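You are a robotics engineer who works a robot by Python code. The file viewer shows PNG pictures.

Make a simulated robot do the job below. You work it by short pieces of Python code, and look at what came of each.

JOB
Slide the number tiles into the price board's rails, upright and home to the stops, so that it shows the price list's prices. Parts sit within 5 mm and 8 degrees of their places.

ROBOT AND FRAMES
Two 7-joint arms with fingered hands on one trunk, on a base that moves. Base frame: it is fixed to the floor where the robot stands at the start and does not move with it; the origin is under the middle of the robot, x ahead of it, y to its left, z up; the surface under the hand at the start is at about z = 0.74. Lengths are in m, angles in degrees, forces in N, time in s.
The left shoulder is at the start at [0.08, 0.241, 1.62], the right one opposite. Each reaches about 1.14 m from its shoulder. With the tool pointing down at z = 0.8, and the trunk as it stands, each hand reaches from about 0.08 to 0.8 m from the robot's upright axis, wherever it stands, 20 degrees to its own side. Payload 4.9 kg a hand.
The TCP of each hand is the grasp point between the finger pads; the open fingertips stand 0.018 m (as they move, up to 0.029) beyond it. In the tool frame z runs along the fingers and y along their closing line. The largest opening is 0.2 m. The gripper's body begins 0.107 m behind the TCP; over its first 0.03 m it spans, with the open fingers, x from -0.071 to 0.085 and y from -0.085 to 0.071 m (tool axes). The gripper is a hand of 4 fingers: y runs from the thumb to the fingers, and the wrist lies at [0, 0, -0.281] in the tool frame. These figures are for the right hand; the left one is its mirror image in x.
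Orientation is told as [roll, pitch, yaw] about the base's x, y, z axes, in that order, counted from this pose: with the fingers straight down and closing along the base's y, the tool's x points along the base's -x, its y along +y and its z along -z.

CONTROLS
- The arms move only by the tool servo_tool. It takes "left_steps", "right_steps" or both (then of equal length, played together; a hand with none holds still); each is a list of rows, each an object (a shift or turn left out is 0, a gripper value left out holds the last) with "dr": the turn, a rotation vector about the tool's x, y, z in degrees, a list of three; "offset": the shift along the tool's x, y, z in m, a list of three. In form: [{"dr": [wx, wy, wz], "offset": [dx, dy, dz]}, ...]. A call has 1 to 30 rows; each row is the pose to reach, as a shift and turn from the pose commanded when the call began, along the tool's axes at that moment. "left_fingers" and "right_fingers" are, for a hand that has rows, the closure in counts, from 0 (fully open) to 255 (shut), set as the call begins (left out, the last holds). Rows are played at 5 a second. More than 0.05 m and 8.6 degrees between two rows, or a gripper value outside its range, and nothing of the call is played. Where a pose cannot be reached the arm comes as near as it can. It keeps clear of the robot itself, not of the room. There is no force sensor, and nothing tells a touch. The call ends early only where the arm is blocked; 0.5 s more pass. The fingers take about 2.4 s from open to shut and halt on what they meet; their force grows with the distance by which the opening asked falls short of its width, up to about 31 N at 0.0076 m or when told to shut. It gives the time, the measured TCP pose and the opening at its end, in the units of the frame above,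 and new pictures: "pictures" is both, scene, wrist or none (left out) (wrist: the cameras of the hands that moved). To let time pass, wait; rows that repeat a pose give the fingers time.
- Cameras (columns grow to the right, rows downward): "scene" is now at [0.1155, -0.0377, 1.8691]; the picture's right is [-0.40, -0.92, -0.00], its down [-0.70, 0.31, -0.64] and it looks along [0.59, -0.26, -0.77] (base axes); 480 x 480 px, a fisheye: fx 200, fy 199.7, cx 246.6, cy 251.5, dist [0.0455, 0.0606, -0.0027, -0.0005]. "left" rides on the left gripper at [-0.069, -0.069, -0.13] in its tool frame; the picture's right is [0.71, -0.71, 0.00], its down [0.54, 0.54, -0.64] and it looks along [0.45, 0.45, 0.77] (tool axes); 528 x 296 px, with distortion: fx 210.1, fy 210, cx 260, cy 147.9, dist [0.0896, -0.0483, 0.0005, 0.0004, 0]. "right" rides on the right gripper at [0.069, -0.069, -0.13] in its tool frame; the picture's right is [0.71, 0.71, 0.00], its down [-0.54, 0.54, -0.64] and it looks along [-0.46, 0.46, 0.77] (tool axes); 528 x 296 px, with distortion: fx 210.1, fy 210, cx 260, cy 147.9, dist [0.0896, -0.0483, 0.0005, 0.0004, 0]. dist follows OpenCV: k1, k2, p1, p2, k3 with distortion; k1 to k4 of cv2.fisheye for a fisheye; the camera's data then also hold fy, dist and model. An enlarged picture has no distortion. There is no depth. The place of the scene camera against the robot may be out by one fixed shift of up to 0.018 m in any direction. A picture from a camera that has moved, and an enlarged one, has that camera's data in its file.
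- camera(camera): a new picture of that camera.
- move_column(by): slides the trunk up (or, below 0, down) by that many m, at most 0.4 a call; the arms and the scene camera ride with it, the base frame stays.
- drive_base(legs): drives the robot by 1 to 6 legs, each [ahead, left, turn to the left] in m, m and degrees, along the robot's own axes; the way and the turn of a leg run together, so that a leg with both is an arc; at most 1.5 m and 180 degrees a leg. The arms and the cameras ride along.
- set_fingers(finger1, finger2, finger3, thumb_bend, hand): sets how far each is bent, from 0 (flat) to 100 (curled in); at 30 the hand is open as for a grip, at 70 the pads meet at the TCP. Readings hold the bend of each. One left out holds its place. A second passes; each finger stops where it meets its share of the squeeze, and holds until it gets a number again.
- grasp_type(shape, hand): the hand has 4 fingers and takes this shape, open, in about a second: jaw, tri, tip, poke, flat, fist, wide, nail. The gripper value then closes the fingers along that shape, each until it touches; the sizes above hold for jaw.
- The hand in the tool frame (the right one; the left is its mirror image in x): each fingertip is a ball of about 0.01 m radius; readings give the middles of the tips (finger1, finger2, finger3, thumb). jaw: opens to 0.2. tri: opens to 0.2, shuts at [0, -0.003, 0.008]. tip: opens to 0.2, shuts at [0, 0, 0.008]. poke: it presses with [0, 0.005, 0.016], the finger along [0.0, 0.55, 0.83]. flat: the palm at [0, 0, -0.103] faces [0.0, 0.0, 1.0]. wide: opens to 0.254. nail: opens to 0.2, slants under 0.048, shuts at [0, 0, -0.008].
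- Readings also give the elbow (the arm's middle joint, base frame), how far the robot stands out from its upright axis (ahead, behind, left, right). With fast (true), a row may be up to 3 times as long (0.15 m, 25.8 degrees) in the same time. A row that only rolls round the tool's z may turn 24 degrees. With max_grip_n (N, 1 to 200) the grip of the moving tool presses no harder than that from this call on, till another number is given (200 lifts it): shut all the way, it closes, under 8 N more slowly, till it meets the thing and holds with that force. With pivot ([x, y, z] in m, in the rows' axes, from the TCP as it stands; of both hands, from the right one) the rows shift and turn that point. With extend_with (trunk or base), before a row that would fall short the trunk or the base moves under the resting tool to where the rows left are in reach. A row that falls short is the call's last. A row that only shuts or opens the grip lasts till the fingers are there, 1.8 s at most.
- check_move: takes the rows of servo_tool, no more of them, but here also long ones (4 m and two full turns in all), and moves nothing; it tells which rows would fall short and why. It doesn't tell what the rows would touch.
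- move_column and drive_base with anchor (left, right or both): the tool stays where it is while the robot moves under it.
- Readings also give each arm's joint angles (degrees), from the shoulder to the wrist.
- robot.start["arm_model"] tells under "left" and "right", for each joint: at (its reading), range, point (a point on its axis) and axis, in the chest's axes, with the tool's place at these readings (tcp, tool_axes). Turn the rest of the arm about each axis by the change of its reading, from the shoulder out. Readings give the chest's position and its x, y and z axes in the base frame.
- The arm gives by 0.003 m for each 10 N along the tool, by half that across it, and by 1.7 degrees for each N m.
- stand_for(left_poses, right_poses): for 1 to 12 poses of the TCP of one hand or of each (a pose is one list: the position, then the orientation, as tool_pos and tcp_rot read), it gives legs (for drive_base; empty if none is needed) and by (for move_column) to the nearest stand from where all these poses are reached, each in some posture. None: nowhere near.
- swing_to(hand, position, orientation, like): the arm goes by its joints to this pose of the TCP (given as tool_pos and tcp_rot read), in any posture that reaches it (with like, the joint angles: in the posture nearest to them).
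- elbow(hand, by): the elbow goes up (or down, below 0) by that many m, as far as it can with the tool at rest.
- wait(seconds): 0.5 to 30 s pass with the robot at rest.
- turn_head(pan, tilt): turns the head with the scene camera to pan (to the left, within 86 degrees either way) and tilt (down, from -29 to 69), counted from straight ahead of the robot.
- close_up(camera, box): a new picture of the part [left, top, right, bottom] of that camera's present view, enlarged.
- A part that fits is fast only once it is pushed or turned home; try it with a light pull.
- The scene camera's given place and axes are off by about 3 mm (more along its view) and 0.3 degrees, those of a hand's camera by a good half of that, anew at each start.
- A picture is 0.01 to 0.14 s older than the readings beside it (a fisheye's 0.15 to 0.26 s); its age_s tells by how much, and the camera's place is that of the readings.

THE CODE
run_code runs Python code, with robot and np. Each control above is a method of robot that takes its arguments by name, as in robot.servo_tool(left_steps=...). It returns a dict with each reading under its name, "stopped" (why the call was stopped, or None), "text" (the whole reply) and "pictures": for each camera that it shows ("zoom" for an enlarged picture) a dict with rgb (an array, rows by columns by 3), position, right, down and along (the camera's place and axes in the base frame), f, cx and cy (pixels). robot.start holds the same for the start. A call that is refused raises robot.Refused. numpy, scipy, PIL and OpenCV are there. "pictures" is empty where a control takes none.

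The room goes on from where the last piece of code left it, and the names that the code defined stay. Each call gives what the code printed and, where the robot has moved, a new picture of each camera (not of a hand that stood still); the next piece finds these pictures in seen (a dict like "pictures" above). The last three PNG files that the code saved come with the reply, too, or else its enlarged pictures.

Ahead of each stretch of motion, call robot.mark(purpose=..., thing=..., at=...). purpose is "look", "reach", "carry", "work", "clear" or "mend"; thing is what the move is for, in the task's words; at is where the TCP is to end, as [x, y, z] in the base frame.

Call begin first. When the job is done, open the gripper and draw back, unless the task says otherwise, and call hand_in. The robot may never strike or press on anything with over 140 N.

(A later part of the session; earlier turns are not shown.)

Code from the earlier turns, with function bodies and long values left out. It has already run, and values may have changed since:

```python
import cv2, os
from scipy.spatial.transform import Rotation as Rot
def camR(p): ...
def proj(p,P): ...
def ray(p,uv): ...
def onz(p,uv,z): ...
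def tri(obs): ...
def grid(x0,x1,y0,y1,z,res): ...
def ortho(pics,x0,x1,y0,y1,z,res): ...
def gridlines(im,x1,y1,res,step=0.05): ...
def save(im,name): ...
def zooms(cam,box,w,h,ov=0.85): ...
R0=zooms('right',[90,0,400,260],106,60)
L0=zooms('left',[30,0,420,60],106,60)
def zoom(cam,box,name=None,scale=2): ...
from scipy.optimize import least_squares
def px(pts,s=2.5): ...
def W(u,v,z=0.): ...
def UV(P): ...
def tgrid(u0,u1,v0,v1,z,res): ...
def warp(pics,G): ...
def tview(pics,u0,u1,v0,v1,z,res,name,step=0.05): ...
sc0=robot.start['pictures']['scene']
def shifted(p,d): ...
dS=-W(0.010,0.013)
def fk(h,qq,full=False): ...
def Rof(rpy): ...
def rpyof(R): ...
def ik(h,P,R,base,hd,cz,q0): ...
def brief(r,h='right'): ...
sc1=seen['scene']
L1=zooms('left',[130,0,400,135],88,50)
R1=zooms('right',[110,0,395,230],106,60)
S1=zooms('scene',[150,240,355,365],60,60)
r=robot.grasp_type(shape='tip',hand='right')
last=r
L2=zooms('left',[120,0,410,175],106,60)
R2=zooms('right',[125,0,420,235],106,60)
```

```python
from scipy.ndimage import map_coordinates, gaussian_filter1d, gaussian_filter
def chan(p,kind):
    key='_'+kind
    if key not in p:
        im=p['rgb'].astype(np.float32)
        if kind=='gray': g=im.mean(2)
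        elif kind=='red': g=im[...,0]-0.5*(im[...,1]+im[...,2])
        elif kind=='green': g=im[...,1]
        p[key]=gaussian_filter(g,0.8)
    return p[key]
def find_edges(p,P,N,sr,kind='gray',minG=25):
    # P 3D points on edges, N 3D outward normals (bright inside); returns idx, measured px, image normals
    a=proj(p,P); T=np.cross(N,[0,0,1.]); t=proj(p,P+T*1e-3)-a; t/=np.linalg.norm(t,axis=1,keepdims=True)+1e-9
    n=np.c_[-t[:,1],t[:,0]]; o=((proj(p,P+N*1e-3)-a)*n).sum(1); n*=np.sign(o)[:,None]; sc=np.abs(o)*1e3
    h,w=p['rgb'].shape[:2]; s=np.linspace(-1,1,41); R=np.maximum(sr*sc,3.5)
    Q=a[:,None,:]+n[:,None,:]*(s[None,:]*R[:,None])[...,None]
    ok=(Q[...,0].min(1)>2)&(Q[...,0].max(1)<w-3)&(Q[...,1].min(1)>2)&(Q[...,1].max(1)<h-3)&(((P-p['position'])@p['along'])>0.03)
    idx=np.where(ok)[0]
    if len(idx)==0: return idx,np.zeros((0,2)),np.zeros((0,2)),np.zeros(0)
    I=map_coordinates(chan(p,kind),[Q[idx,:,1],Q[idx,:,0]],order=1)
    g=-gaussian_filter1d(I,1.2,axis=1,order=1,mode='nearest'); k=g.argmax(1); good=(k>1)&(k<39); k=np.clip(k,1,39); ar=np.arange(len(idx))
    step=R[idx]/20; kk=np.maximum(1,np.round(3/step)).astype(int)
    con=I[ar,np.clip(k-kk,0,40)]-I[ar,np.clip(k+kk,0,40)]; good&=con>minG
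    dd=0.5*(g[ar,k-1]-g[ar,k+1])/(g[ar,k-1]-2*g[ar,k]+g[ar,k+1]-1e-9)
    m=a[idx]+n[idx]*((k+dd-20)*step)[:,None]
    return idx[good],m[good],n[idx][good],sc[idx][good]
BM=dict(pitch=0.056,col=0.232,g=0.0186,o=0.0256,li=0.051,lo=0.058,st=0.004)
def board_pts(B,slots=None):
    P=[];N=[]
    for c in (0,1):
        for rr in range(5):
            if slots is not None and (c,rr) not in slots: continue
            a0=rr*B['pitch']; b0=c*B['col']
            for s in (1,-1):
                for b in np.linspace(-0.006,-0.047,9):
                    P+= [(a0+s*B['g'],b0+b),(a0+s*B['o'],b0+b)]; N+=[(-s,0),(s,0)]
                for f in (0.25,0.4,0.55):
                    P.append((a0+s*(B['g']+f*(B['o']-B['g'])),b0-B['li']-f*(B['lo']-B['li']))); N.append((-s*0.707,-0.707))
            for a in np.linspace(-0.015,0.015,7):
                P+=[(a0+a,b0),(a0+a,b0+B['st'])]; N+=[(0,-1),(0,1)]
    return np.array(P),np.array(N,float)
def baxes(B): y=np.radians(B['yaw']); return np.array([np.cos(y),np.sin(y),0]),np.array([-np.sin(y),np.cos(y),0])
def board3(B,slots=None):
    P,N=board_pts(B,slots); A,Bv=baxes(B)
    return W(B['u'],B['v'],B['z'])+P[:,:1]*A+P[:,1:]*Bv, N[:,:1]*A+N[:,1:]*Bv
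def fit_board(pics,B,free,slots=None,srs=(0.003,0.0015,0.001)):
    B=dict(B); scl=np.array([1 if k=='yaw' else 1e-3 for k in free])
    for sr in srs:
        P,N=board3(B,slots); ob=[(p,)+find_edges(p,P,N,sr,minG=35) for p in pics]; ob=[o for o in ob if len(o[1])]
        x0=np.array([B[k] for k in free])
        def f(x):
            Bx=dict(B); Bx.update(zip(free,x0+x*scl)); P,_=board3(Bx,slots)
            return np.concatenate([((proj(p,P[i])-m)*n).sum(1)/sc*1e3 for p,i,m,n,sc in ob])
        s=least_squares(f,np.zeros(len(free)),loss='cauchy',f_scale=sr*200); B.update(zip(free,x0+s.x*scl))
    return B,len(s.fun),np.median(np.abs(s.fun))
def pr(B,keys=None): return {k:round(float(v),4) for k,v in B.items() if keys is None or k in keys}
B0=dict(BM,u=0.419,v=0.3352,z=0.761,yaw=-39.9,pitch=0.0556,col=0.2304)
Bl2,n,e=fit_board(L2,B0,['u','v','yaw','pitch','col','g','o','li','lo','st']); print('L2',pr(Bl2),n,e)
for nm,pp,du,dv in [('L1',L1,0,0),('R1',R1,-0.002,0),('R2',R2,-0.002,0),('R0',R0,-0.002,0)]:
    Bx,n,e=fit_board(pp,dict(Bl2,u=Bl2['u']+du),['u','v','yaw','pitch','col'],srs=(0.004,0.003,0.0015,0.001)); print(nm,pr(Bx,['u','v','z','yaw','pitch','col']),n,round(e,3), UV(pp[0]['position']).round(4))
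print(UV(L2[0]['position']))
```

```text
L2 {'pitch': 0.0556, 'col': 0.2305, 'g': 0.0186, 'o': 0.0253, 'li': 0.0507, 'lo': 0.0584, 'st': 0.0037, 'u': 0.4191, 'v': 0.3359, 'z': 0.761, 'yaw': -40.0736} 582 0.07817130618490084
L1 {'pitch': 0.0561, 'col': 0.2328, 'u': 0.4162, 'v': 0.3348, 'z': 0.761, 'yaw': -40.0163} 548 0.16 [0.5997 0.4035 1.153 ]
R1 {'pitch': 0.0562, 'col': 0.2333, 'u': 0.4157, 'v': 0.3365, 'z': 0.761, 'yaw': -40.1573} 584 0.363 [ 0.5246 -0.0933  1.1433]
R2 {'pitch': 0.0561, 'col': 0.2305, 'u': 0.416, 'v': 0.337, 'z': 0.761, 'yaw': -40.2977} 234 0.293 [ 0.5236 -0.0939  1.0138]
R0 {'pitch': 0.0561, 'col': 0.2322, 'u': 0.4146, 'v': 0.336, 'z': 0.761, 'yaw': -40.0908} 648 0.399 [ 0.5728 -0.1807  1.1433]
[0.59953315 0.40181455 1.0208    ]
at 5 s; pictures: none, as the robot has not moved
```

```python
def relcam(p,pos,rpy):
    R=Rof(rpy); return (R.T@(p['position']-np.array(pos))).round(4),(camR(p)@R).round(4)
for nm,p,pos,rpy in [('R0',R0[0],[0.3962,-0.4338,1.015],[0,0,0]),('R1',R1[0],[0.4339,-0.3634,1.0145],[0,0.2,-19.8]),('R2',R2[0],[0.4314,-0.3629,0.8851],[0.1,0.1,-19.9]),
   ('L0',L0[0],[0.4975,0.0057,1.0215],[0.2,0.1,0.1]),('L1',L1[0],[0.6775,0.0178,1.0214],[0.1,0.3,-19.8]),('L2',L2[0],[0.6765,0.0176,0.8929],[0.1,0.2,-19.9])]:
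    a,b=relcam(p,pos,rpy); print(nm,a,b.ravel())
print(seen['right']['position'],R2[0]['position'],R2[-1]['position'],seen['left']['position'],L2[0]['position'])
r=robot.camera(camera='right'); print(r.keys()); print(r['text'])
print(last['right_tcp_rot'],last['right_joint angles'])
for nm,rr in (('start',robot.start),('last',last)):
  for h in ('left','right'):
    p,R,_=fk(h,rr[h+'_joint angles']); C=np.array(rr['chest axes']).T
    print(nm,h,(np.array(rr['chest position'])+C@p-rr[h+'_tool_pos']).round(4),rpyof(C@R).round(2),rr[h+'_tcp_rot'])
```

```text
R0 [ 0.0692 -0.07   -0.1283] [ 0.7084  0.7058 -0.0018 -0.5411  0.5414 -0.6435 -0.4532  0.4568  0.7655]
R1 [ 0.0694 -0.0698 -0.1286] [ 7.073e-01  7.070e-01 -7.000e-04 -5.407e-01  5.402e-01 -6.448e-01
 -4.555e-01  4.565e-01  7.643e-01]
R2 [ 0.0676 -0.0695 -0.1287] [ 7.083e-01  7.059e-01  4.000e-04 -5.407e-01  5.429e-01 -6.426e-01
 -4.538e-01  4.550e-01  7.662e-01]
L0 [-0.0683 -0.0669 -0.1317] [ 7.081e-01 -7.062e-01  3.000e-04  5.417e-01  5.428e-01 -6.418e-01
  4.531e-01  4.546e-01  7.669e-01]
L1 [-0.0685 -0.0683 -0.1321] [ 7.067e-01 -7.075e-01  5.000e-04  5.428e-01  5.416e-01 -6.419e-01
  4.539e-01  4.539e-01  7.668e-01]
L2 [-0.069  -0.0692 -0.1283] [ 0.7069 -0.7073  0.0028  0.5437  0.5409 -0.6417  0.4523  0.4552  0.767 ]
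[ 0.3443 -0.4055  1.0138] [ 0.3443 -0.4055  1.0138] [ 0.3443 -0.4055  1.0138] [ 0.7182 -0.0713  1.0208] [ 0.7182 -0.0713  1.0208]
dict_keys(['stopped', 'text', 'taken', 'pictures'])
taken
[0.1, 0.1, -19.9] [7.6, -9.5, 21.1, 122.0, 3.7, -113.1, -117.1]
start left [-0.003   0.0018  0.0027] [ 0.06 -0.02 -0.01] [0.2, 0.1, 0.1]
start right [-0.0033  0.0001  0.0015] [-0.05 -0.06  0.03] [0.0, 0.0, 0.0]
last left [-0.0021  0.0027 -0.0003] [  0.07   0.08 -19.89] [0.1, 0.2, -19.9]
last right [-0.0017  0.0025 -0.0002] [ 1.000e-02  2.000e-02 -1.975e+01] [0.1, 0.1, -19.9]
at 5 s; pictures: none, as the robot has not moved
```

```python
def Rth(th): return Rof([0,0,th-39.5])
class Cmd: pass
C=Cmd(); C.P=np.array([0.4320,-0.3634,0.8851]); C.R=Rof([0,0,-19.85]); C.th=-19.85+39.5
LOG=[]
def rows_from(P0,R0,poses):
    return [{'offset':[float(x) for x in R0.T@(P-P0)],'dr':[float(x) for x in Rot.from_matrix(R0.T@R).as_rotvec(degrees=True)]} for P,R in poses]
def dense(wps,rad=0.03,n=60):
    wps=[np.array(w,float) for w in wps]; pts=[wps[0]]
    for i in range(1,len(wps)-1):
        a,b,c=wps[i-1:i+2]; la=np.linalg.norm(b-a); lc=np.linalg.norm(c-b)
        ra=min(rad,la*(0.5 if i>1 else 0.6)); rc=min(rad,lc*(0.5 if i<len(wps)-2 else 0.6))
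        p=b+(a-b)/la*ra; q=b+(c-b)/lc*rc
        pts+=list(np.linspace(pts[-1],p,n)[1:]); t=np.linspace(0,1,n)[1:,None]; pts+=list((1-t)**2*p+2*t*(1-t)*b+t*t*q)
    pts+=list(np.linspace(pts[-1],wps[-1],n)[1:]); pts=np.array(pts)
    s=np.r_[0,np.cumsum(np.linalg.norm(np.diff(pts,axis=0),axis=1))]
    ss=np.linspace(0,s[-1],1200); return np.stack([np.interp(ss,s,pts[:,k]) for k in range(3)],1),ss
def plan(wps,th0,th1,s0=0.0,s1=0.0,vmax=0.046,v0=0.006,v1=0.004,rad=0.03,nrows=None):
    # wps incl. start; the turn runs between path lengths s0 and L-s1
    P,s=dense(wps,rad); L=s[-1]
    f=np.clip((s-s0)/max(L-s0-s1,1e-6),0,1); th=th0+(th1-th0)*f
    v=np.minimum(vmax,np.minimum(np.sqrt(v0**2+2*0.010*s),np.sqrt(v1**2+2*0.007*(L-s))))
    c=np.r_[0,np.cumsum(np.maximum(np.diff(s)/v[1:],np.abs(np.diff(th))/8.4))]
    n=nrows or max(1,int(np.ceil(c[-1]-1e-6))); cc=np.linspace(0,c[-1],n+1)[1:]
    return [(np.array([np.interp(x,c,P[:,k]) for k in range(3)]),float(np.interp(x,c,th))) for x in cc]
def cnt(w): return int(round(255*(1-w/0.2)))
def play(pl,fingers=None,extra=None,**kw):
    global last
    while pl:
        part,pl=pl[:30],pl[30:]
        a=dict(right_steps=rows_from(C.P,C.R,[(P,Rth(t)) for P,t in part]))
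        if fingers is not None: a['right_fingers']=int(fingers)
        a.update(kw); a.update(extra or {})
        r=robot.servo_tool(**a); last=r
        C.P=part[-1][0].copy(); C.th=part[-1][1]; C.R=Rth(C.th)
        LOG.append((C.P.copy(),C.th,r))
        e=UV(np.array(r['right_tool_pos'])-C.P)*1e3; er=Rot.from_matrix(Rof(r['right_tcp_rot'])@C.R.T).as_rotvec(degrees=True)
        print('t',r['time'],'rows',len(part),'cmd',UV(C.P).round(4),round(C.th,1),'err mm',e.round(1),'deg',er.round(1),'w',r['right_gripper_width'],'q7',r['right_joint angles'][6],'STOPPED '+str(r['stopped']) if r['stopped'] else '')
        if r['stopped'] or np.abs(e).max()>6: print(r['text']); raise RuntimeError('move did not end as planned')
    return r
def mark(purpose,thing,P): robot.mark(purpose=purpose,thing=thing,at=[round(float(x),3) for x in P])
# tile model
TL,TW,THT=0.036,0.028,0.016
TM=dict(L=0.036,W=0.028,ra0=-0.0158,ra1=-0.0130,rb=0.011)
def tile_pts(M):
    G=[];Gn=[];Rr=[];Rn=[]
    for s in (1,-1):
        for a in np.linspace(-0.015,0.015,11): G.append((a,s*M['W']/2)); Gn.append((0,s))
        for b in np.linspace(-0.011,0.011,9): G.append((s*M['L']/2,b)); Gn.append((s,0))
        for a in (0.35,0.5,0.65): Rr.append((M['ra0']+a*(M['ra1']-M['ra0']),s*M['rb'])); Rn.append((0,s))
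    for b in np.linspace(-0.009,0.009,7):
        Rr+=[(M['ra0'],b),(M['ra1'],b)]; Rn+=[(-1,0),(1,0)]
    return [np.array(x,float) for x in (G,Gn,Rr,Rn)]
def tileR(T): return Rot.from_euler('z',T['phi']-39.5,degrees=True).as_matrix()@Rot.from_euler('xy',[T.get('rx',0),T.get('ry',0)],degrees=True).as_matrix()
def tile3(T):
    R=tileR(T); c=W(T['u'],T['v'],T['z']); G,Gn,Rr,Rn=tile_pts({k:T.get(k,v) for k,v in TM.items()})
    return c+G@R[:,:2].T,Gn@R[:,:2].T,c+Rr@R[:,:2].T,Rn@R[:,:2].T
def fit_tile(pics,T,free=('u','v','phi'),srs=(0.0025,0.0012,0.0007)):
    T=dict(T); scl=np.array([1 if k in('phi','rx','ry') else 1e-3 for k in free])
    for k in free: T.setdefault(k,TM.get(k,0))
    for sr in srs:
        G,Gn,Rr,Rn=tile3(T); ob=[(p,0)+find_edges(p,G,Gn,min(sr,0.0018),minG=12) for p in pics]+[(p,2)+find_edges(p,Rr,Rn,sr,'red',minG=20) for p in pics]
        ob=[o for o in ob if len(o[2])]; x0=np.array([T[k] for k in free])
        if not ob: return T,0,9
        def f(x):
            Tx=dict(T); Tx.update(zip(free,x0+x*scl)); Q=tile3(Tx)
            return np.concatenate([((proj(p,Q[j][i])-m)*n).sum(1)/sc*1e3 for p,j,i,m,n,sc in ob])
        s=least_squares(f,np.zeros(len(free)),loss='cauchy',f_scale=sr*200); T.update(zip(free,x0+s.x*scl))
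    return T,len(s.fun),float(np.median(np.abs(s.fun)))
def find_tile(pics,u,v,z,phi,rng=0.012,dphi=15):
    # coarse search by a red bar / white face template
    res=0.0005; im=warp(pics,tgrid(u-0.03-rng,u+0.03+rng,v-0.03-rng,v+0.03+rng,z,res)).astype(np.float32)
    red=im[...,0]-0.5*(im[...,1]+im[...,2]); gr=im[...,0]; best=(-9,)
    k=(60-np.arange(121))*res; A,B=np.meshgrid(k,k,indexing='ij')
    for ph in np.arange(phi-dphi,phi+dphi+0.1,2):
        c,s=np.cos(np.radians(ph)),np.sin(np.radians(ph)); a=A*c+B*s; b=-A*s+B*c
        bar=((a>TM['ra0'])&(a<TM['ra1'])&(abs(b)<TM['rb'])).astype(np.float32)
        d=np.maximum(abs(a)-0.018,abs(b)-0.014); ring=((d<0)&(d>-0.002)).astype(np.float32)-((d>0)&(d<0.002))*0.88
        m=cv2.matchTemplate(red,bar,cv2.TM_CCOEFF_NORMED)+cv2.matchTemplate(gr,ring.astype(np.float32),cv2.TM_CCOEFF_NORMED)
        i,j=np.unravel_index(m.argmax(),m.shape)
        if m[i,j]>best[0]: best=(m[i,j],u+rng-i*res,v+rng-j*res,ph)
    return dict(u=best[1],v=best[2],z=z,phi=best[3])
TI={'0a':(0.542,0.138,-160),'0b':(0.503,-0.011,92),'1a':(0.703,0.145,-88),'1b':(0.865,0.17,88),'1c':(0.835,0.047,48),'2a':(0.56,0.014,170),'2b':(0.652,-0.088,80),'2c':(0.733,0.027,-158),
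'3a':(0.607,0.143,120),'3b':(0.597,-0.158,15),'3c':(0.46,-0.37,-80),'4a':(0.5,0.078,0),'4b':(0.515,-0.265,-48),'5a':(0.418,-0.053,100),'5b':(0.808,-0.042,50),'5c':(0.52,-0.36,-88),
'6a':(0.43,0.022,0),'7a':(0.662,0.14,-100),'7b':(0.697,-0.345,20),'8a':(0.882,-0.012,175),'8b':(0.73,-0.066,-143),'9a':(0.445,-0.165,-172),'9b':(0.62,-0.275,150)}
for k in ('4a','2a','0b','6a','3a','2b','2c','5a'):
    u,v,ph=TI[k]
    for nm,pp in (('R0',R0),('R1',R1),('R2',R2)):
        T=find_tile(pp,u,v,0.759,ph); T,n,e=fit_tile(pp,T,('u','v','phi','L','W','ra0','ra1','rb'))
        if n>40: print(k,nm,pr(T),n,round(e,2))
```

```text
4a R0 {'u': 0.4972, 'v': 0.0792, 'z': 0.759, 'phi': -0.4612, 'L': 0.036, 'W': 0.0277, 'ra0': -0.0155, 'ra1': -0.0127, 'rb': 0.0105} 120 0.13
4a R1 {'u': 0.4988, 'v': 0.0794, 'z': 0.759, 'phi': -0.5667, 'L': 0.0357, 'W': 0.0278, 'ra0': -0.0159, 'ra1': -0.0129, 'rb': 0.0108} 68 0.05
4a R2 {'u': 0.498, 'v': 0.0798, 'z': 0.759, 'phi': -0.3048, 'L': 0.0375, 'W': 0.0278, 'ra0': -0.015, 'ra1': -0.012, 'rb': 0.0105} 147 0.05
2a R0 {'u': 0.558, 'v': 0.0153, 'z': 0.759, 'phi': 170.743, 'L': 0.0356, 'W': 0.0277, 'ra0': -0.0155, 'ra1': -0.0127, 'rb': 0.0109} 81 0.08
2a R1 {'u': 0.5592, 'v': 0.0155, 'z': 0.759, 'phi': 170.4005, 'L': 0.0358, 'W': 0.0278, 'ra0': -0.0156, 'ra1': -0.0127, 'rb': 0.0109} 99 0.06
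2a R2 {'u': 0.5593, 'v': 0.0158, 'z': 0.759, 'phi': 170.2948, 'L': 0.0359, 'W': 0.0279, 'ra0': -0.0157, 'ra1': -0.0128, 'rb': 0.0112} 188 0.04
0b R0 {'u': 0.5006, 'v': -0.01, 'z': 0.759, 'phi': 93.5289, 'L': 0.0354, 'W': 0.0275, 'ra0': -0.0155, 'ra1': -0.0123, 'rb': 0.011} 120 0.07
0b R1 {'u': 0.5019, 'v': -0.0098, 'z': 0.759, 'phi': 93.3691, 'L': 0.0359, 'W': 0.0281, 'ra0': -0.0156, 'ra1': -0.0126, 'rb': 0.011} 96 0.04
0b R2 {'u': 0.502, 'v': -0.0096, 'z': 0.759, 'phi': 93.3525, 'L': 0.0358, 'W': 0.0281, 'ra0': -0.0155, 'ra1': -0.0125, 'rb': 0.0112} 104 0.03
6a R0 {'u': 0.4266, 'v': 0.0239, 'z': 0.759, 'phi': -0.6033, 'L': 0.0356, 'W': 0.0277, 'ra0': -0.0158, 'ra1': -0.0129, 'rb': 0.011} 73 0.06
6a R1 {'u': 0.4276, 'v': 0.0239, 'z': 0.759, 'phi': -0.7149, 'L': 0.0349, 'W': 0.0275, 'ra0': -0.0154, 'ra1': -0.0124, 'rb': 0.0112} 60 0.06
6a R2 {'u': 0.4279, 'v': 0.0243, 'z': 0.759, 'phi': -0.4954, 'L': 0.0358, 'W': 0.0279, 'ra0': -0.016, 'ra1': -0.0129, 'rb': 0.0113} 84 0.04
3a R0 {'u': 0.6041, 'v': 0.1443, 'z': 0.759, 'phi': 118.183, 'L': 0.0359, 'W': 0.0278, 'ra0': -0.0151, 'ra1': -0.0124, 'rb': 0.0107} 136 0.08
3a R1 {'u': 0.6054, 'v': 0.1448, 'z': 0.759, 'phi': 118.296, 'L': 0.0359, 'W': 0.0279, 'ra0': -0.0153, 'ra1': -0.0126, 'rb': 0.0107} 66 0.04
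3a R2 {'u': 0.6055, 'v': 0.145, 'z': 0.759, 'phi': 118.3955, 'L': 0.0358, 'W': 0.0279, 'ra0': -0.0152, 'ra1': -0.0125, 'rb': 0.0113} 120 0.06
2b R0 {'u': 0.6491, 'v': -0.0878, 'z': 0.759, 'phi': 78.1715, 'L': 0.0357, 'W': 0.0278, 'ra0': -0.0154, 'ra1': -0.0125, 'rb': 0.011} 91 0.05
2b R1 {'u': 0.6502, 'v': -0.0879, 'z': 0.759, 'phi': 78.203, 'L': 0.0361, 'W': 0.0276, 'ra0': -0.0153, 'ra1': -0.0123, 'rb': 0.0109} 58 0.05
2b R2 {'u': 0.6506, 'v': -0.0878, 'z': 0.759, 'phi': 78.2151, 'L': 0.0365, 'W': 0.0278, 'ra0': -0.0153, 'ra1': -0.0122, 'rb': 0.011} 77 0.06
2c R0 {'u': 0.7295, 'v': 0.0244, 'z': 0.759, 'phi': -158.716, 'L': 0.0353, 'W': 0.0273, 'ra0': -0.0158, 'ra1': -0.0131, 'rb': 0.0107} 145 0.04
2c R1 {'u': 0.7301, 'v': 0.0253, 'z': 0.759, 'phi': -158.7408, 'L': 0.0352, 'W': 0.0276, 'ra0': -0.0158, 'ra1': -0.0131, 'rb': 0.0107} 99 0.04
2c R2 {'u': 0.7295, 'v': 0.0252, 'z': 0.759, 'phi': -158.7136, 'L': 0.0353, 'W': 0.0272, 'ra0': -0.016, 'ra1': -0.0133, 'rb': 0.0107} 94 0.05
5a R0 {'u': 0.417, 'v': -0.0513, 'z': 0.759, 'phi': 97.2209, 'L': 0.0359, 'W': 0.0277, 'ra0': -0.0154, 'ra1': -0.0125, 'rb': 0.0107} 72 0.06
at 5 s; pictures: none, as the robot has not moved
```

```python
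TM.update(L=0.0359,W=0.0279,ra0=-0.0155,ra1=-0.0126,rb=0.011)
Rb=Rot.from_euler('z',-19.8,degrees=True).as_matrix(); b0=np.array([0.2096,0.1802,0])
Lp0=np.array([0.6768,0.0177,0.892]); LR=Rof([0,0,-19.85])
lw=[Lp0,b0+Rb@[0.47,0.30,0.90],b0+Rb@[0.24,0.50,0.90]]
lp=plan(lw,0,0,rad=0.15); lrows=rows_from(Lp0,LR,[(P,LR) for P,_ in lp])
pg=W(0.418,-0.0513,0.80)
pl=plan([C.P,pg+[0,0,0.03],pg],C.th,7.2,s1=0.01,nrows=len(lp))
print(len(lp)); ck=robot.check_move(left_steps=lrows,right_steps=rows_from(C.P,C.R,[(P,Rth(t)) for P,t in pl])); print(ck['text'])
if 'short' not in ck['text'] or 'no row' in ck['text'].lower():
    mark('reach','number tile 5',pg)
    r=play(pl,fingers=cnt(0.05),extra=dict(left_steps=lrows),max_grip_n=10); print(r['text'])
```

```text
18
every row is in reach
left fingertips at the last pose, as now bent (base frame): [[0.707, 0.533, 0.894], [0.641, 0.674, 0.894], [0.501, 0.608, 0.894], [0.567, 0.467, 0.894]]
right fingertips at the last pose, as now bent (base frame): [[0.166, -0.226, 0.813], [0.347, -0.212, 0.793], [0.412, -0.381, 0.812], [0.23, -0.397, 0.792]]
t 11.3 rows 18 cmd [ 0.418  -0.0513  0.8   ] 7.2 err mm [-1.8  1.1  1.4] deg [0.1 0.  0.1] w 0.0497 q7 -107.0 
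time: 11.3
left_tool_pos: [0.6025, 0.571, 0.9021]
left_tcp_rot: [-0.1, 0.0, -20.0]
left_gripper_width: 0.2
left_shape: jaw
left_bend: [30.0, 30.0, 30.0, 30.0]
left_fingertips: [[-0.1103, 0.0001, 0.0085], [0.0001, 0.1104, 0.0085], [0.1102, 0.0006, 0.0088], [-0.0005, -0.1095, 0.0082]]
left_joint angles: [-27.4, -43.0, 53.6, 130.9, 33.9, -99.9, 79.3]
left_elbow: [0.1926, 0.6115, 1.1443]
right_tool_pos: [0.2892, -0.3035, 0.8014]
right_tcp_rot: [0.1, 0.1, -32.2]
right_gripper_width: 0.0497
right_shape: tip
right_bend: [0.0, 60.0, 0.0, 60.0]
right_fingertips: [[0.1466, -0.0001, -0.0122], [0.0007, 0.0344, 0.0078], [-0.1465, 0.0001, -0.0125], [-0.0006, -0.0348, 0.0076]]
right_joint angles: [11.3, -30.9, 21.9, 124.1, 11.2, -95.1, -107.0]
right_elbow: [0.0246, 0.0156, 1.0832]
left joints allow a turn about the tool's z of: [270.0, -130.0]
right joints allow a turn about the tool's z of: [0.0, -120.0]
trunk travel left (down, up): [-0.508, 0.332]
robot x, y, heading: [0.2096, 0.1802, -19.8]
stands out: [0.399, 0.3, 0.623, 0.515]
chest position: [0.2065, 0.1812, 1.4896]
chest axes: [[0.9404, -0.3401, 0.0001], [0.3401, 0.9404, -0.0007], [0.0002, 0.0007, 1.0]]
head pan, tilt: [-23.7, 49.9]
at 11 s; pictures: scene, right, left
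```

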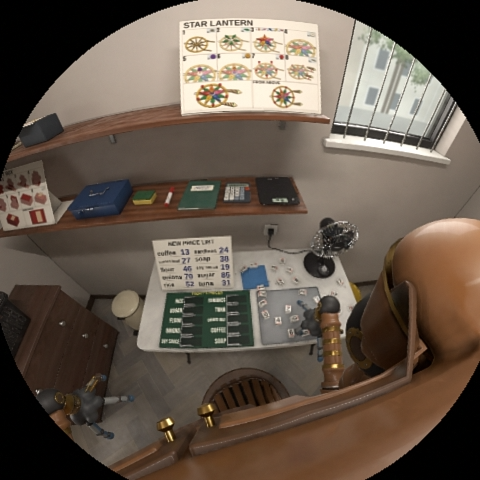

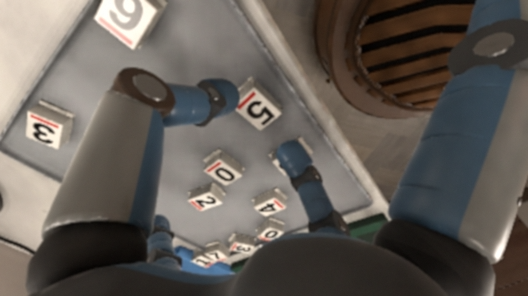

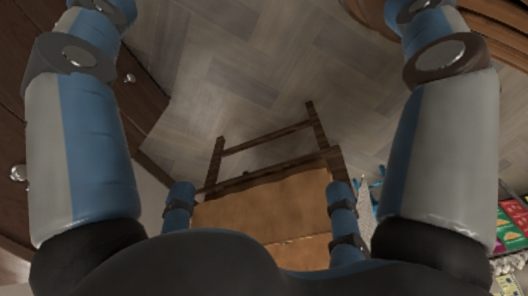

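```python
sc3=seen['scene']
Zg=zoom('right',[150,50,360,200],'a.png',2.5)
Zt=zoom('right',[205,70,311,130],'b.png',2.5)
print(relcam(Zt,last['right_tool_pos'],last['right_tcp_rot'])[0], relcam(Zt,C.P,rpyof(C.R)))
T,n,e=fit_tile([Zt],dict(u=0.418,v=-0.0513,z=0.759,phi=97.2),('u','v','phi','z')); print(pr(T),n,e)
pl=plan([C.P,C.P+[0,0,0.03],W(0.64,0.485,0.83),W(0.64,0.485,0.785)],C.th,-90,0.02,0.02)
print(robot.check_move(right_steps=rows_from(C.P,C.R,[(P,Rth(t)) for P,t in pl]))['text'])
S3=zooms('scene',[150,235,365,360],60,60)
_=tview(S3,0.3,1.05,-0.55,0.8,0.757,0.001,'c.png')
```

```text
[ 0.0689 -0.0694 -0.1277] (array([ 0.0702, -0.0684, -0.1291]), array([[ 0.7077,  0.7065, -0.0032],
       [-0.5427,  0.5407, -0.6428],
       [-0.4524,  0.4566,  0.7661]]))
{'u': 0.4188, 'v': -0.0506, 'z': 0.7574, 'phi': 97.2223} 58 0.060037029946349324
every row is in reach
right fingertips at the last pose, as now bent (base frame): [[0.894, 0.082, 0.798], [0.828, -0.053, 0.777], [0.709, -0.144, 0.798], [0.774, -0.009, 0.777]]
at 11 s; pictures: scene, a.png, b.png, c.png
```

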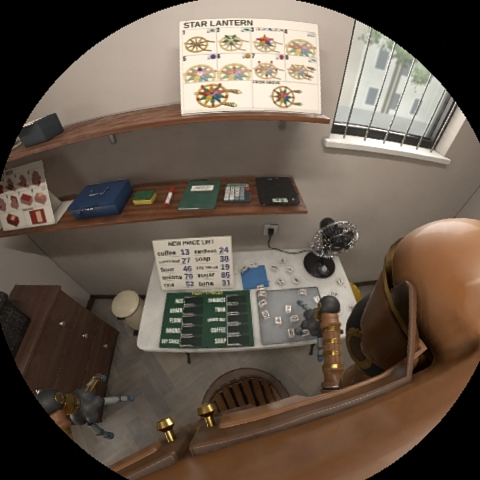

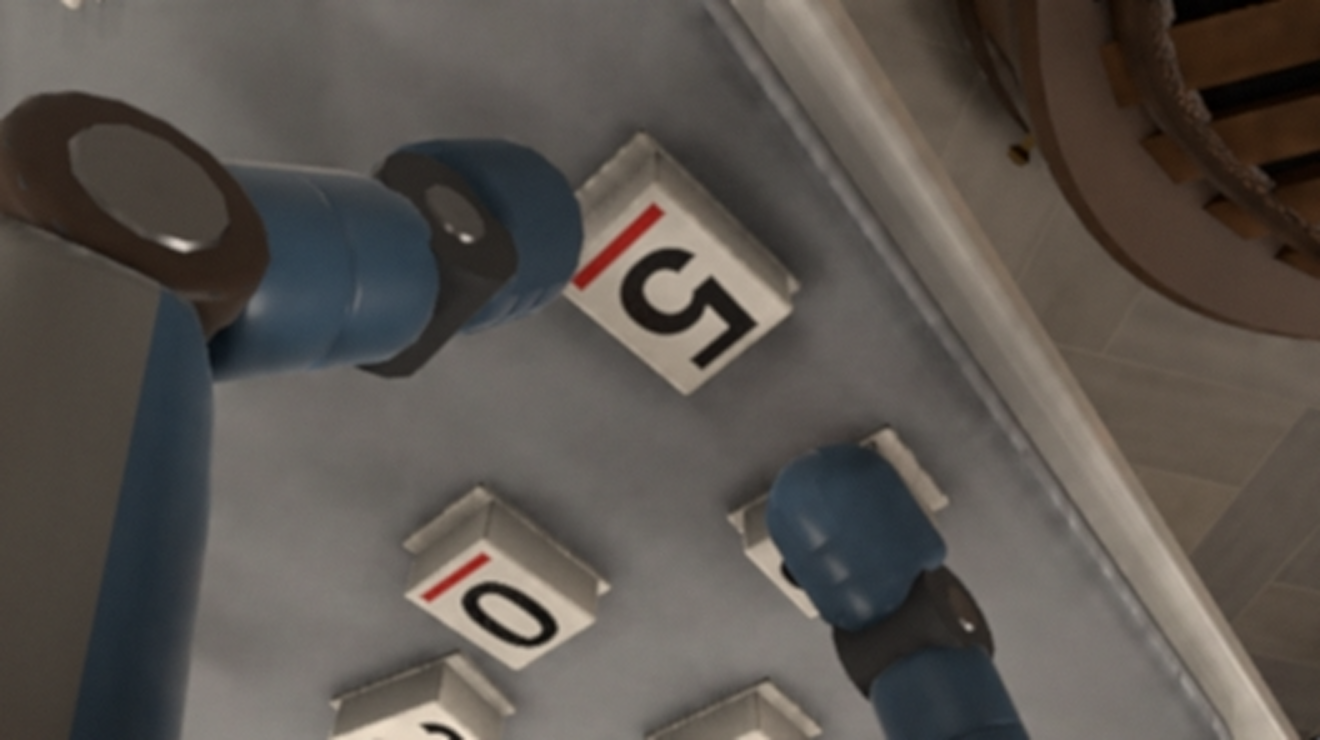

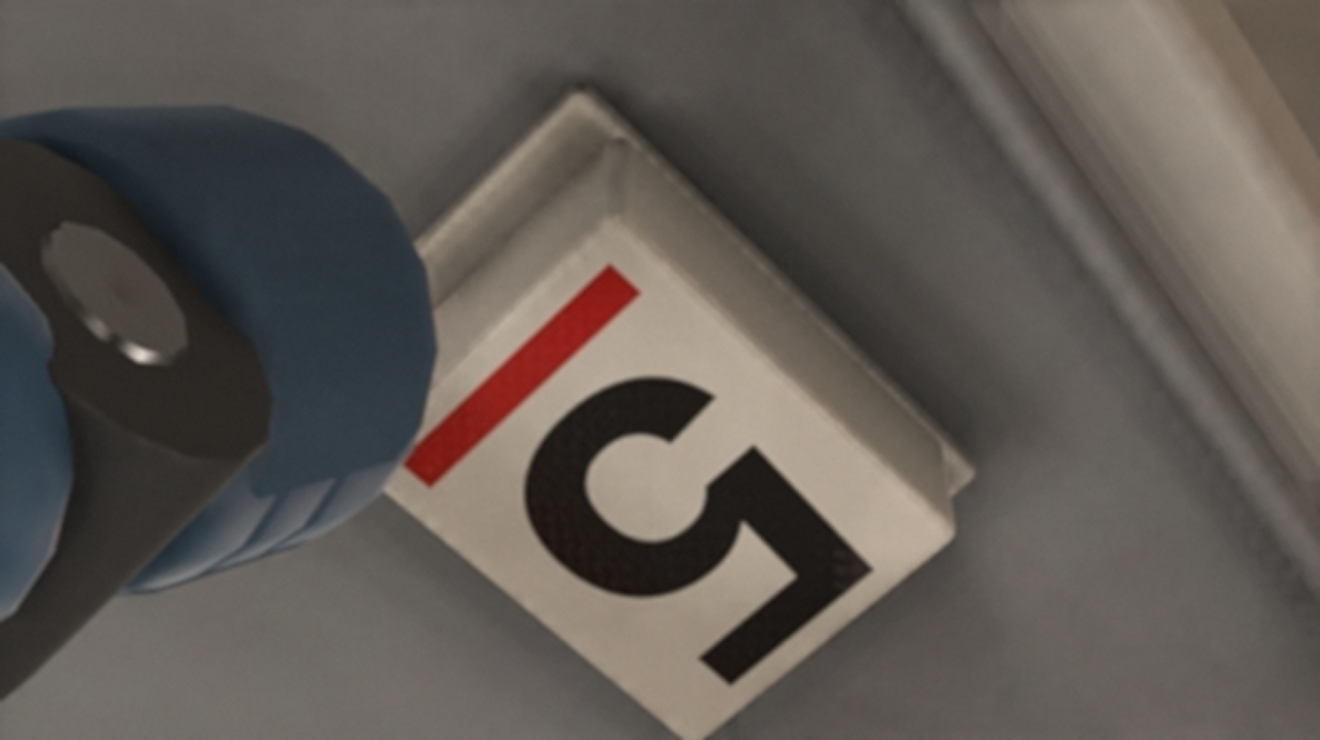

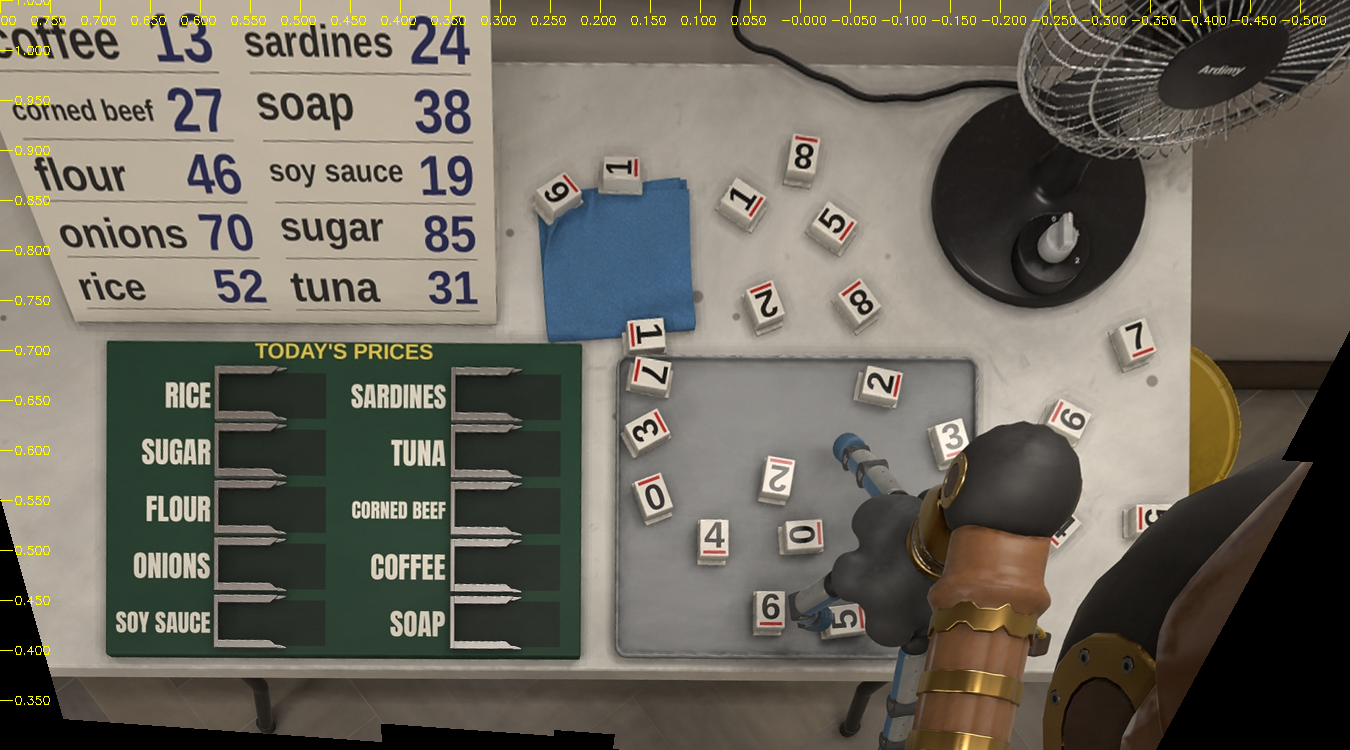

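```python
a=robot.start['pictures']['right']['rgb']; b=robot.start['pictures']['left']['rgb']
bm=np.roll(b[:,::-1],-7,1)
save(cv2.resize(np.vstack([a[150:],bm[150:]]),None,fx=2.5,fy=2.5,interpolation=cv2.INTER_CUBIC),'a.png')
MNT_R=np.array([[0.7078,0.7063,-0.001],[-0.541,0.5415,-0.6435],[-0.4541,0.4561,0.7654]]); MNT_P=np.array([0.0691,-0.0694,-0.1285])
def toolpic(p,mp=None,mr=None):
    mp=MNT_P if mp is None else mp; mr=MNT_R if mr is None else mr
    q={k:v for k,v in p.items()}; q['position']=np.array(mp); q['right'],q['down'],q['along']=mr; return q
def sph(p,c,r):
    d=c-p['position']; D=np.linalg.norm(d); d/=D; e1=np.cross(d,[0,0,1.]); e1/=np.linalg.norm(e1); e2=np.cross(d,e1); t=np.linspace(0,2*np.pi,60)[:,None]
    return proj(p,c-d*r*r/D+r*np.sqrt(1-r*r/D/D)*(np.cos(t)*e1+np.sin(t)*e2))
def draw(im,uv,col,s=2.5,closed=True): cv2.polylines(im,[np.round(((np.array(uv)+0.5)*s-0.5)*16).astype(np.int32)],closed,col,1,cv2.LINE_AA,4)
im=cv2.resize(Zg['rgb'],None,fx=2.5,fy=2.5,interpolation=cv2.INTER_CUBIC)
for mp,col in ((MNT_P,(255,255,0)),(np.array([0.069,-0.069,-0.13]),(0,255,0))):
    q=toolpic(Zg,mp)
    for i in (1,3): draw(im,sph(q,np.array(last['right_fingertips'][i]),0.01),col)
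save(im,'b.png')
q=toolpic(Zg)
for nm,uv in (('PIP',(148,188)),('DIP',(452,215)),('DIP2',(962,608))):
    d=ray(q,px([uv]))[0]
    print(nm,[(q['position']+d*(x-q['position'][0])/d[0]).round(4) for x in (0.009,0.011,0.013)])
_=zoom('scene',[290,295,340,345],'c.png',2)
```

```text
PIP [array([ 0.009 , -0.0745, -0.0429]), array([ 0.011 , -0.0743, -0.0457]), array([ 0.013 , -0.0741, -0.0486])]
DIP [array([ 0.009 , -0.0488, -0.0104]), array([ 0.011 , -0.0495, -0.0144]), array([ 0.013 , -0.0502, -0.0183])]
DIP2 [array([ 0.009 ,  0.0588, -0.0039]), array([ 0.011 ,  0.0546, -0.008 ]), array([ 0.013 ,  0.0503, -0.0122])]
at 11 s; pictures: a.png, b.png, c.png
```

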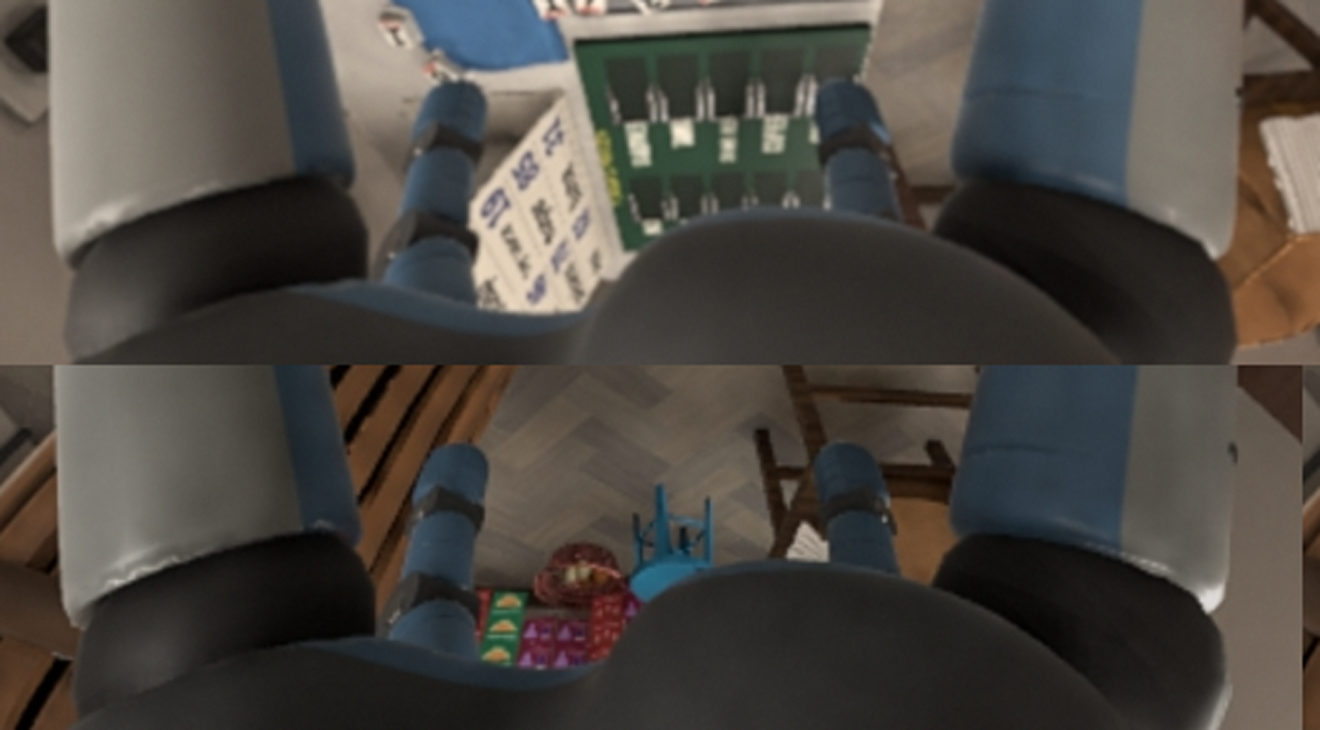

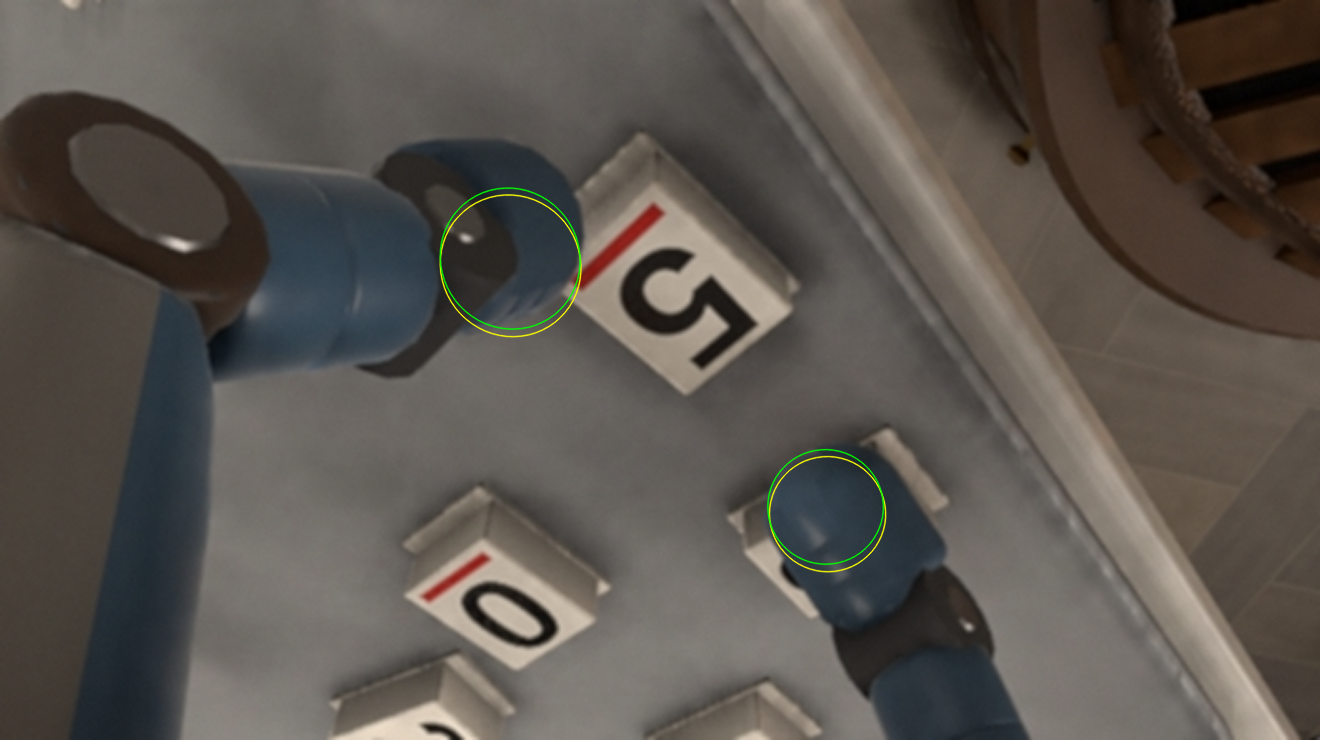

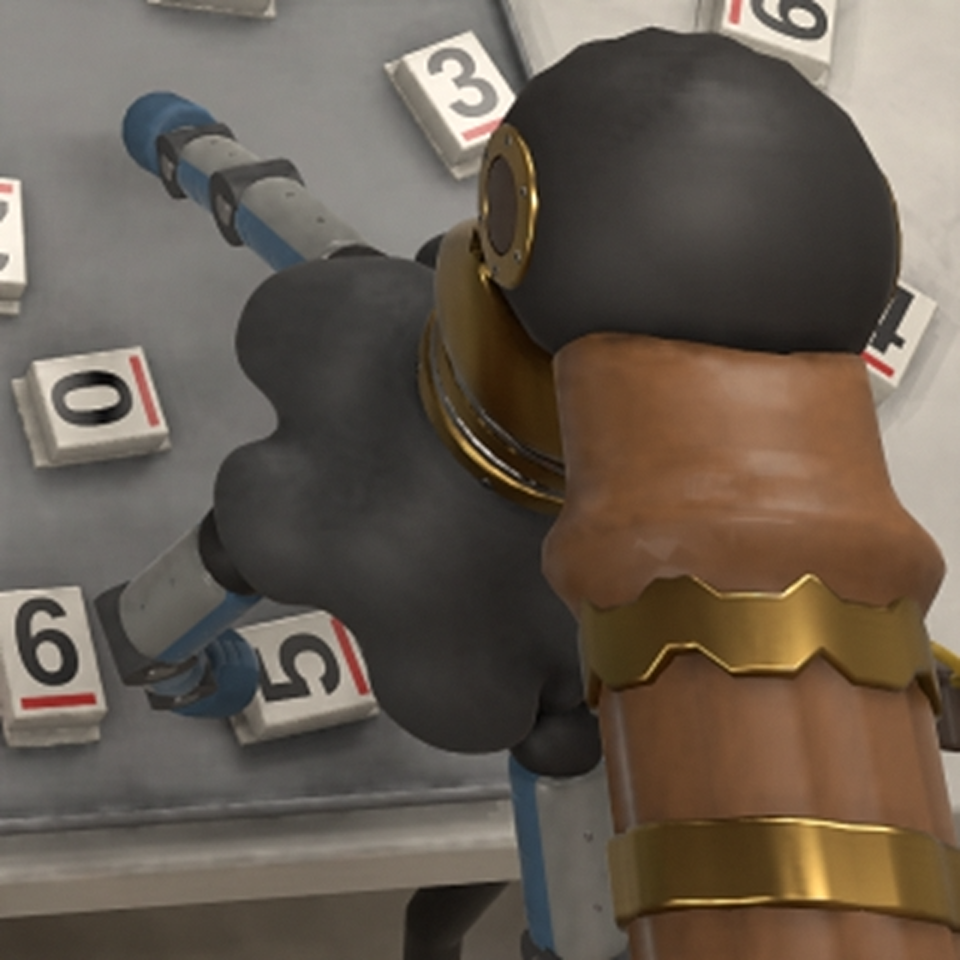

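```python
MNT_P=np.array([0.0691,-0.0692,-0.1293])
def cmdpic(p,P=None,th=None):
    P=C.P if P is None else P; R=C.R if th is None else Rth(th)
    q={k:v for k,v in p.items()}; q['position']=P+R@MNT_P; q['right'],q['down'],q['along']=MNT_R@R.T; return q
VIEWS=[]
def keep(pics,tag): VIEWS.append(dict(pics=pics,P=C.P.copy(),th=C.th,read=(last['right_tool_pos'],last['right_tcp_rot']),tips=last['right_fingertips'],tag=tag))
Rw=zooms('right',[185,60,375,270],106,60)
keep(Rw+[Zt],'pre 5a')
T,n,e=fit_tile([cmdpic(Zt)],dict(u=0.418,v=-0.0513,z=0.759,phi=97.2),('u','v','phi','z')); print(pr(T),n,e)
T,n,e=fit_tile([cmdpic(Zt)],dict(T,z=0.758),('u','v','phi')); print(pr(T),n,e)
g=W(T['u'],T['v'],0.7625)
mark('reach','number tile 5',g)
play(plan([C.P,g],C.th,T['phi']-90,s1=0.015))
r=play([(C.P,C.th)],fingers=255,max_grip_n=10); brief(r)
Zh=zoom('right',[195,115,325,188],'a.png',2.5); keep([Zh],'grip 5a')
```

```text
{'u': 0.4204, 'v': -0.0514, 'z': 0.7577, 'phi': 97.2434} 58 0.05558262128300429
{'u': 0.4203, 'v': -0.0515, 'z': 0.758, 'phi': 97.2653} 58 0.06164278466387374
t 12.5 rows 4 cmd [ 0.4203 -0.0515  0.7625] 7.3 err mm [-2.1  0.4  2.1] deg [0.1 0.  0. ] w 0.0498 q7 -107.0 
t 14.0 rows 1 cmd [ 0.4203 -0.0515  0.7625] 7.3 err mm [-2.3  0.4  1.9] deg [0.1 0.  0. ] w 0.034 q7 -107.0 
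{'stopped': None, 'time': 14.0, 'right_tool_pos': [0.2901, -0.3053, 0.7644], 'right_tcp_rot': [0.1, 0.1, -32.2], 'right_gripper_width': 0.034, 'right_bend': [13.0, 64.0, 13.0, 63.0], 'right_fingertips': [[0.1349, 0.0, -0.0049], [0.0002, 0.026, 0.0066], [-0.1347, -0.0003, -0.0048], [0.0008, -0.0248, 0.0066]], 'right_joint angles': [10.7, -30.3, 21.4, 118.7, 10.7, -90.2, -107.0], 'right_elbow': [0.0252, 0.0109, 1.0826], 'chest position': [0.2067, 0.1811, 1.4896]}
at 14 s; pictures: scene, right, a.png
```

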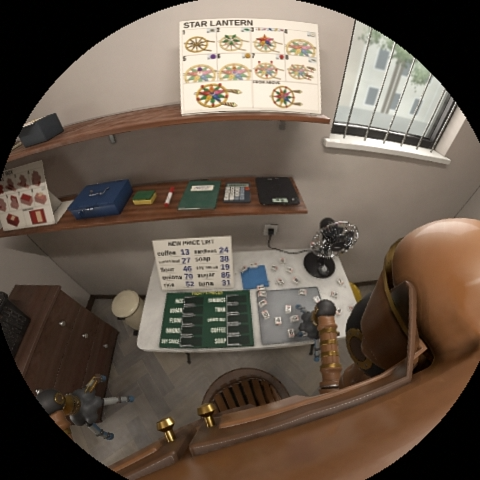

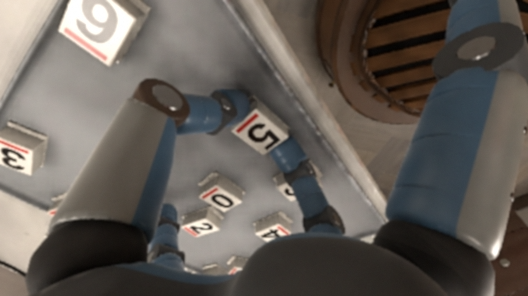

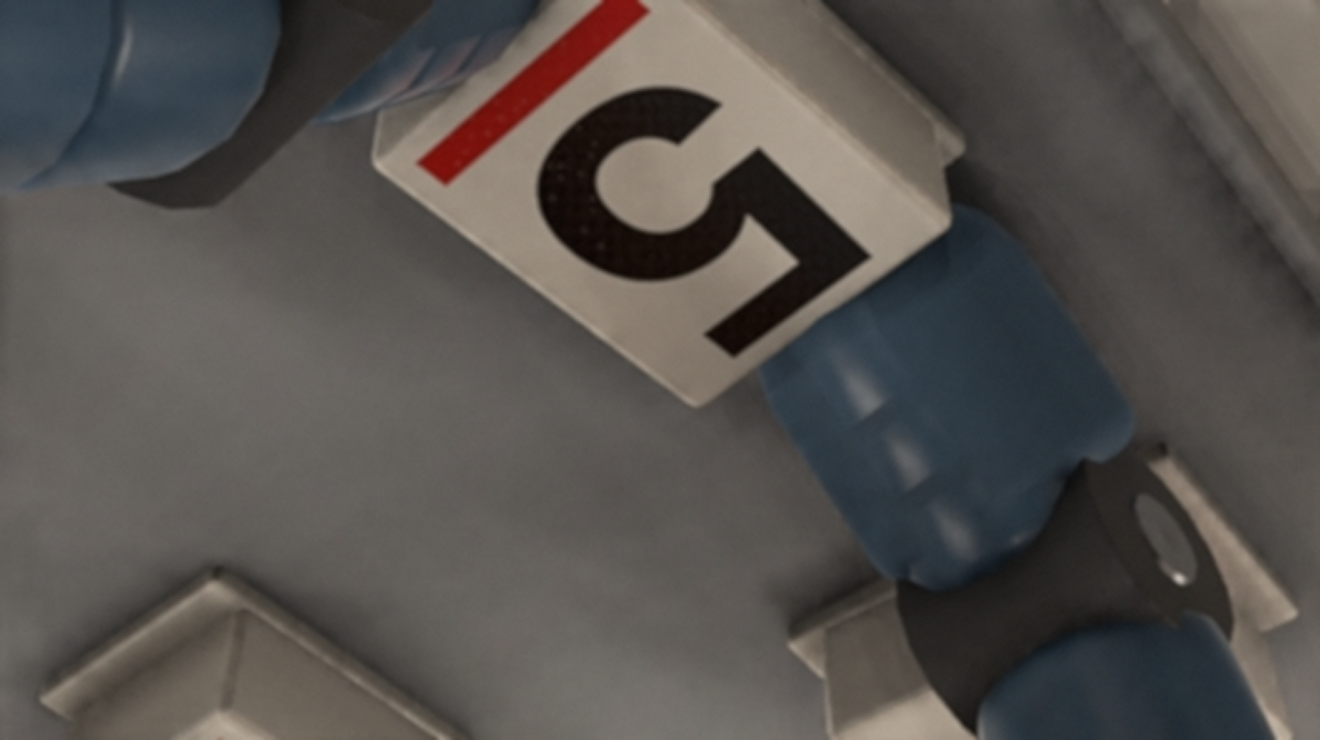

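```python
Zh=zoom('right',[195,90,325,163]); keep([Zh],'grip 5a')
def overlay_tile(im,q,T,col=(0,255,0),s=2.5):
    R=tileR(T); c=W(T['u'],T['v'],T['z'])
    def poly(a0,a1,b,z): draw(im,proj(q,c+np.array([[a0,b,z],[a1,b,z],[a1,-b,z],[a0,-b,z]])@R.T),col,s)
    poly(-TM['L']/2,TM['L']/2,TM['W']/2,0); poly(TM['ra0'],TM['ra1'],TM['rb'],0); poly(-0.022,0.022,TM['W']/2,-0.014); poly(-0.022,0.022,TM['W']/2,-0.016)
q=cmdpic(Zh)
for free in (('u','v','phi'),('u','v','phi','z'),('u','v','phi','z','rx','ry')):
    T2,n,e=fit_tile([q],T,free); print(pr(T2),n,round(e,3),'tool',(C.R.T@(W(T2['u'],T2['v'],T2['z'])-C.P)).round(4))
im=cv2.resize(Zh['rgb'],None,fx=2.5,fy=2.5,interpolation=cv2.INTER_CUBIC); overlay_tile(im,q,T2)
for i in (1,3): draw(im,sph(toolpic(Zh),np.array(last['right_fingertips'][i]),0.01),(255,255,0))
save(im,'a.png')
```

```text
{'u': 0.4203, 'v': -0.0508, 'z': 0.758, 'phi': 97.4463} 60 0.066 tool [-0.0001  0.0007  0.0045]
{'u': 0.4204, 'v': -0.0507, 'z': 0.7578, 'phi': 97.3643} 60 0.062 tool [-0.0002  0.0007  0.0047]
{'u': 0.4199, 'v': -0.0514, 'z': 0.759, 'phi': 97.2931, 'rx': 0.4938, 'ry': 1.0763} 60 0.067 tool [0.0004 0.0001 0.0035]
at 14 s; pictures: a.png
```

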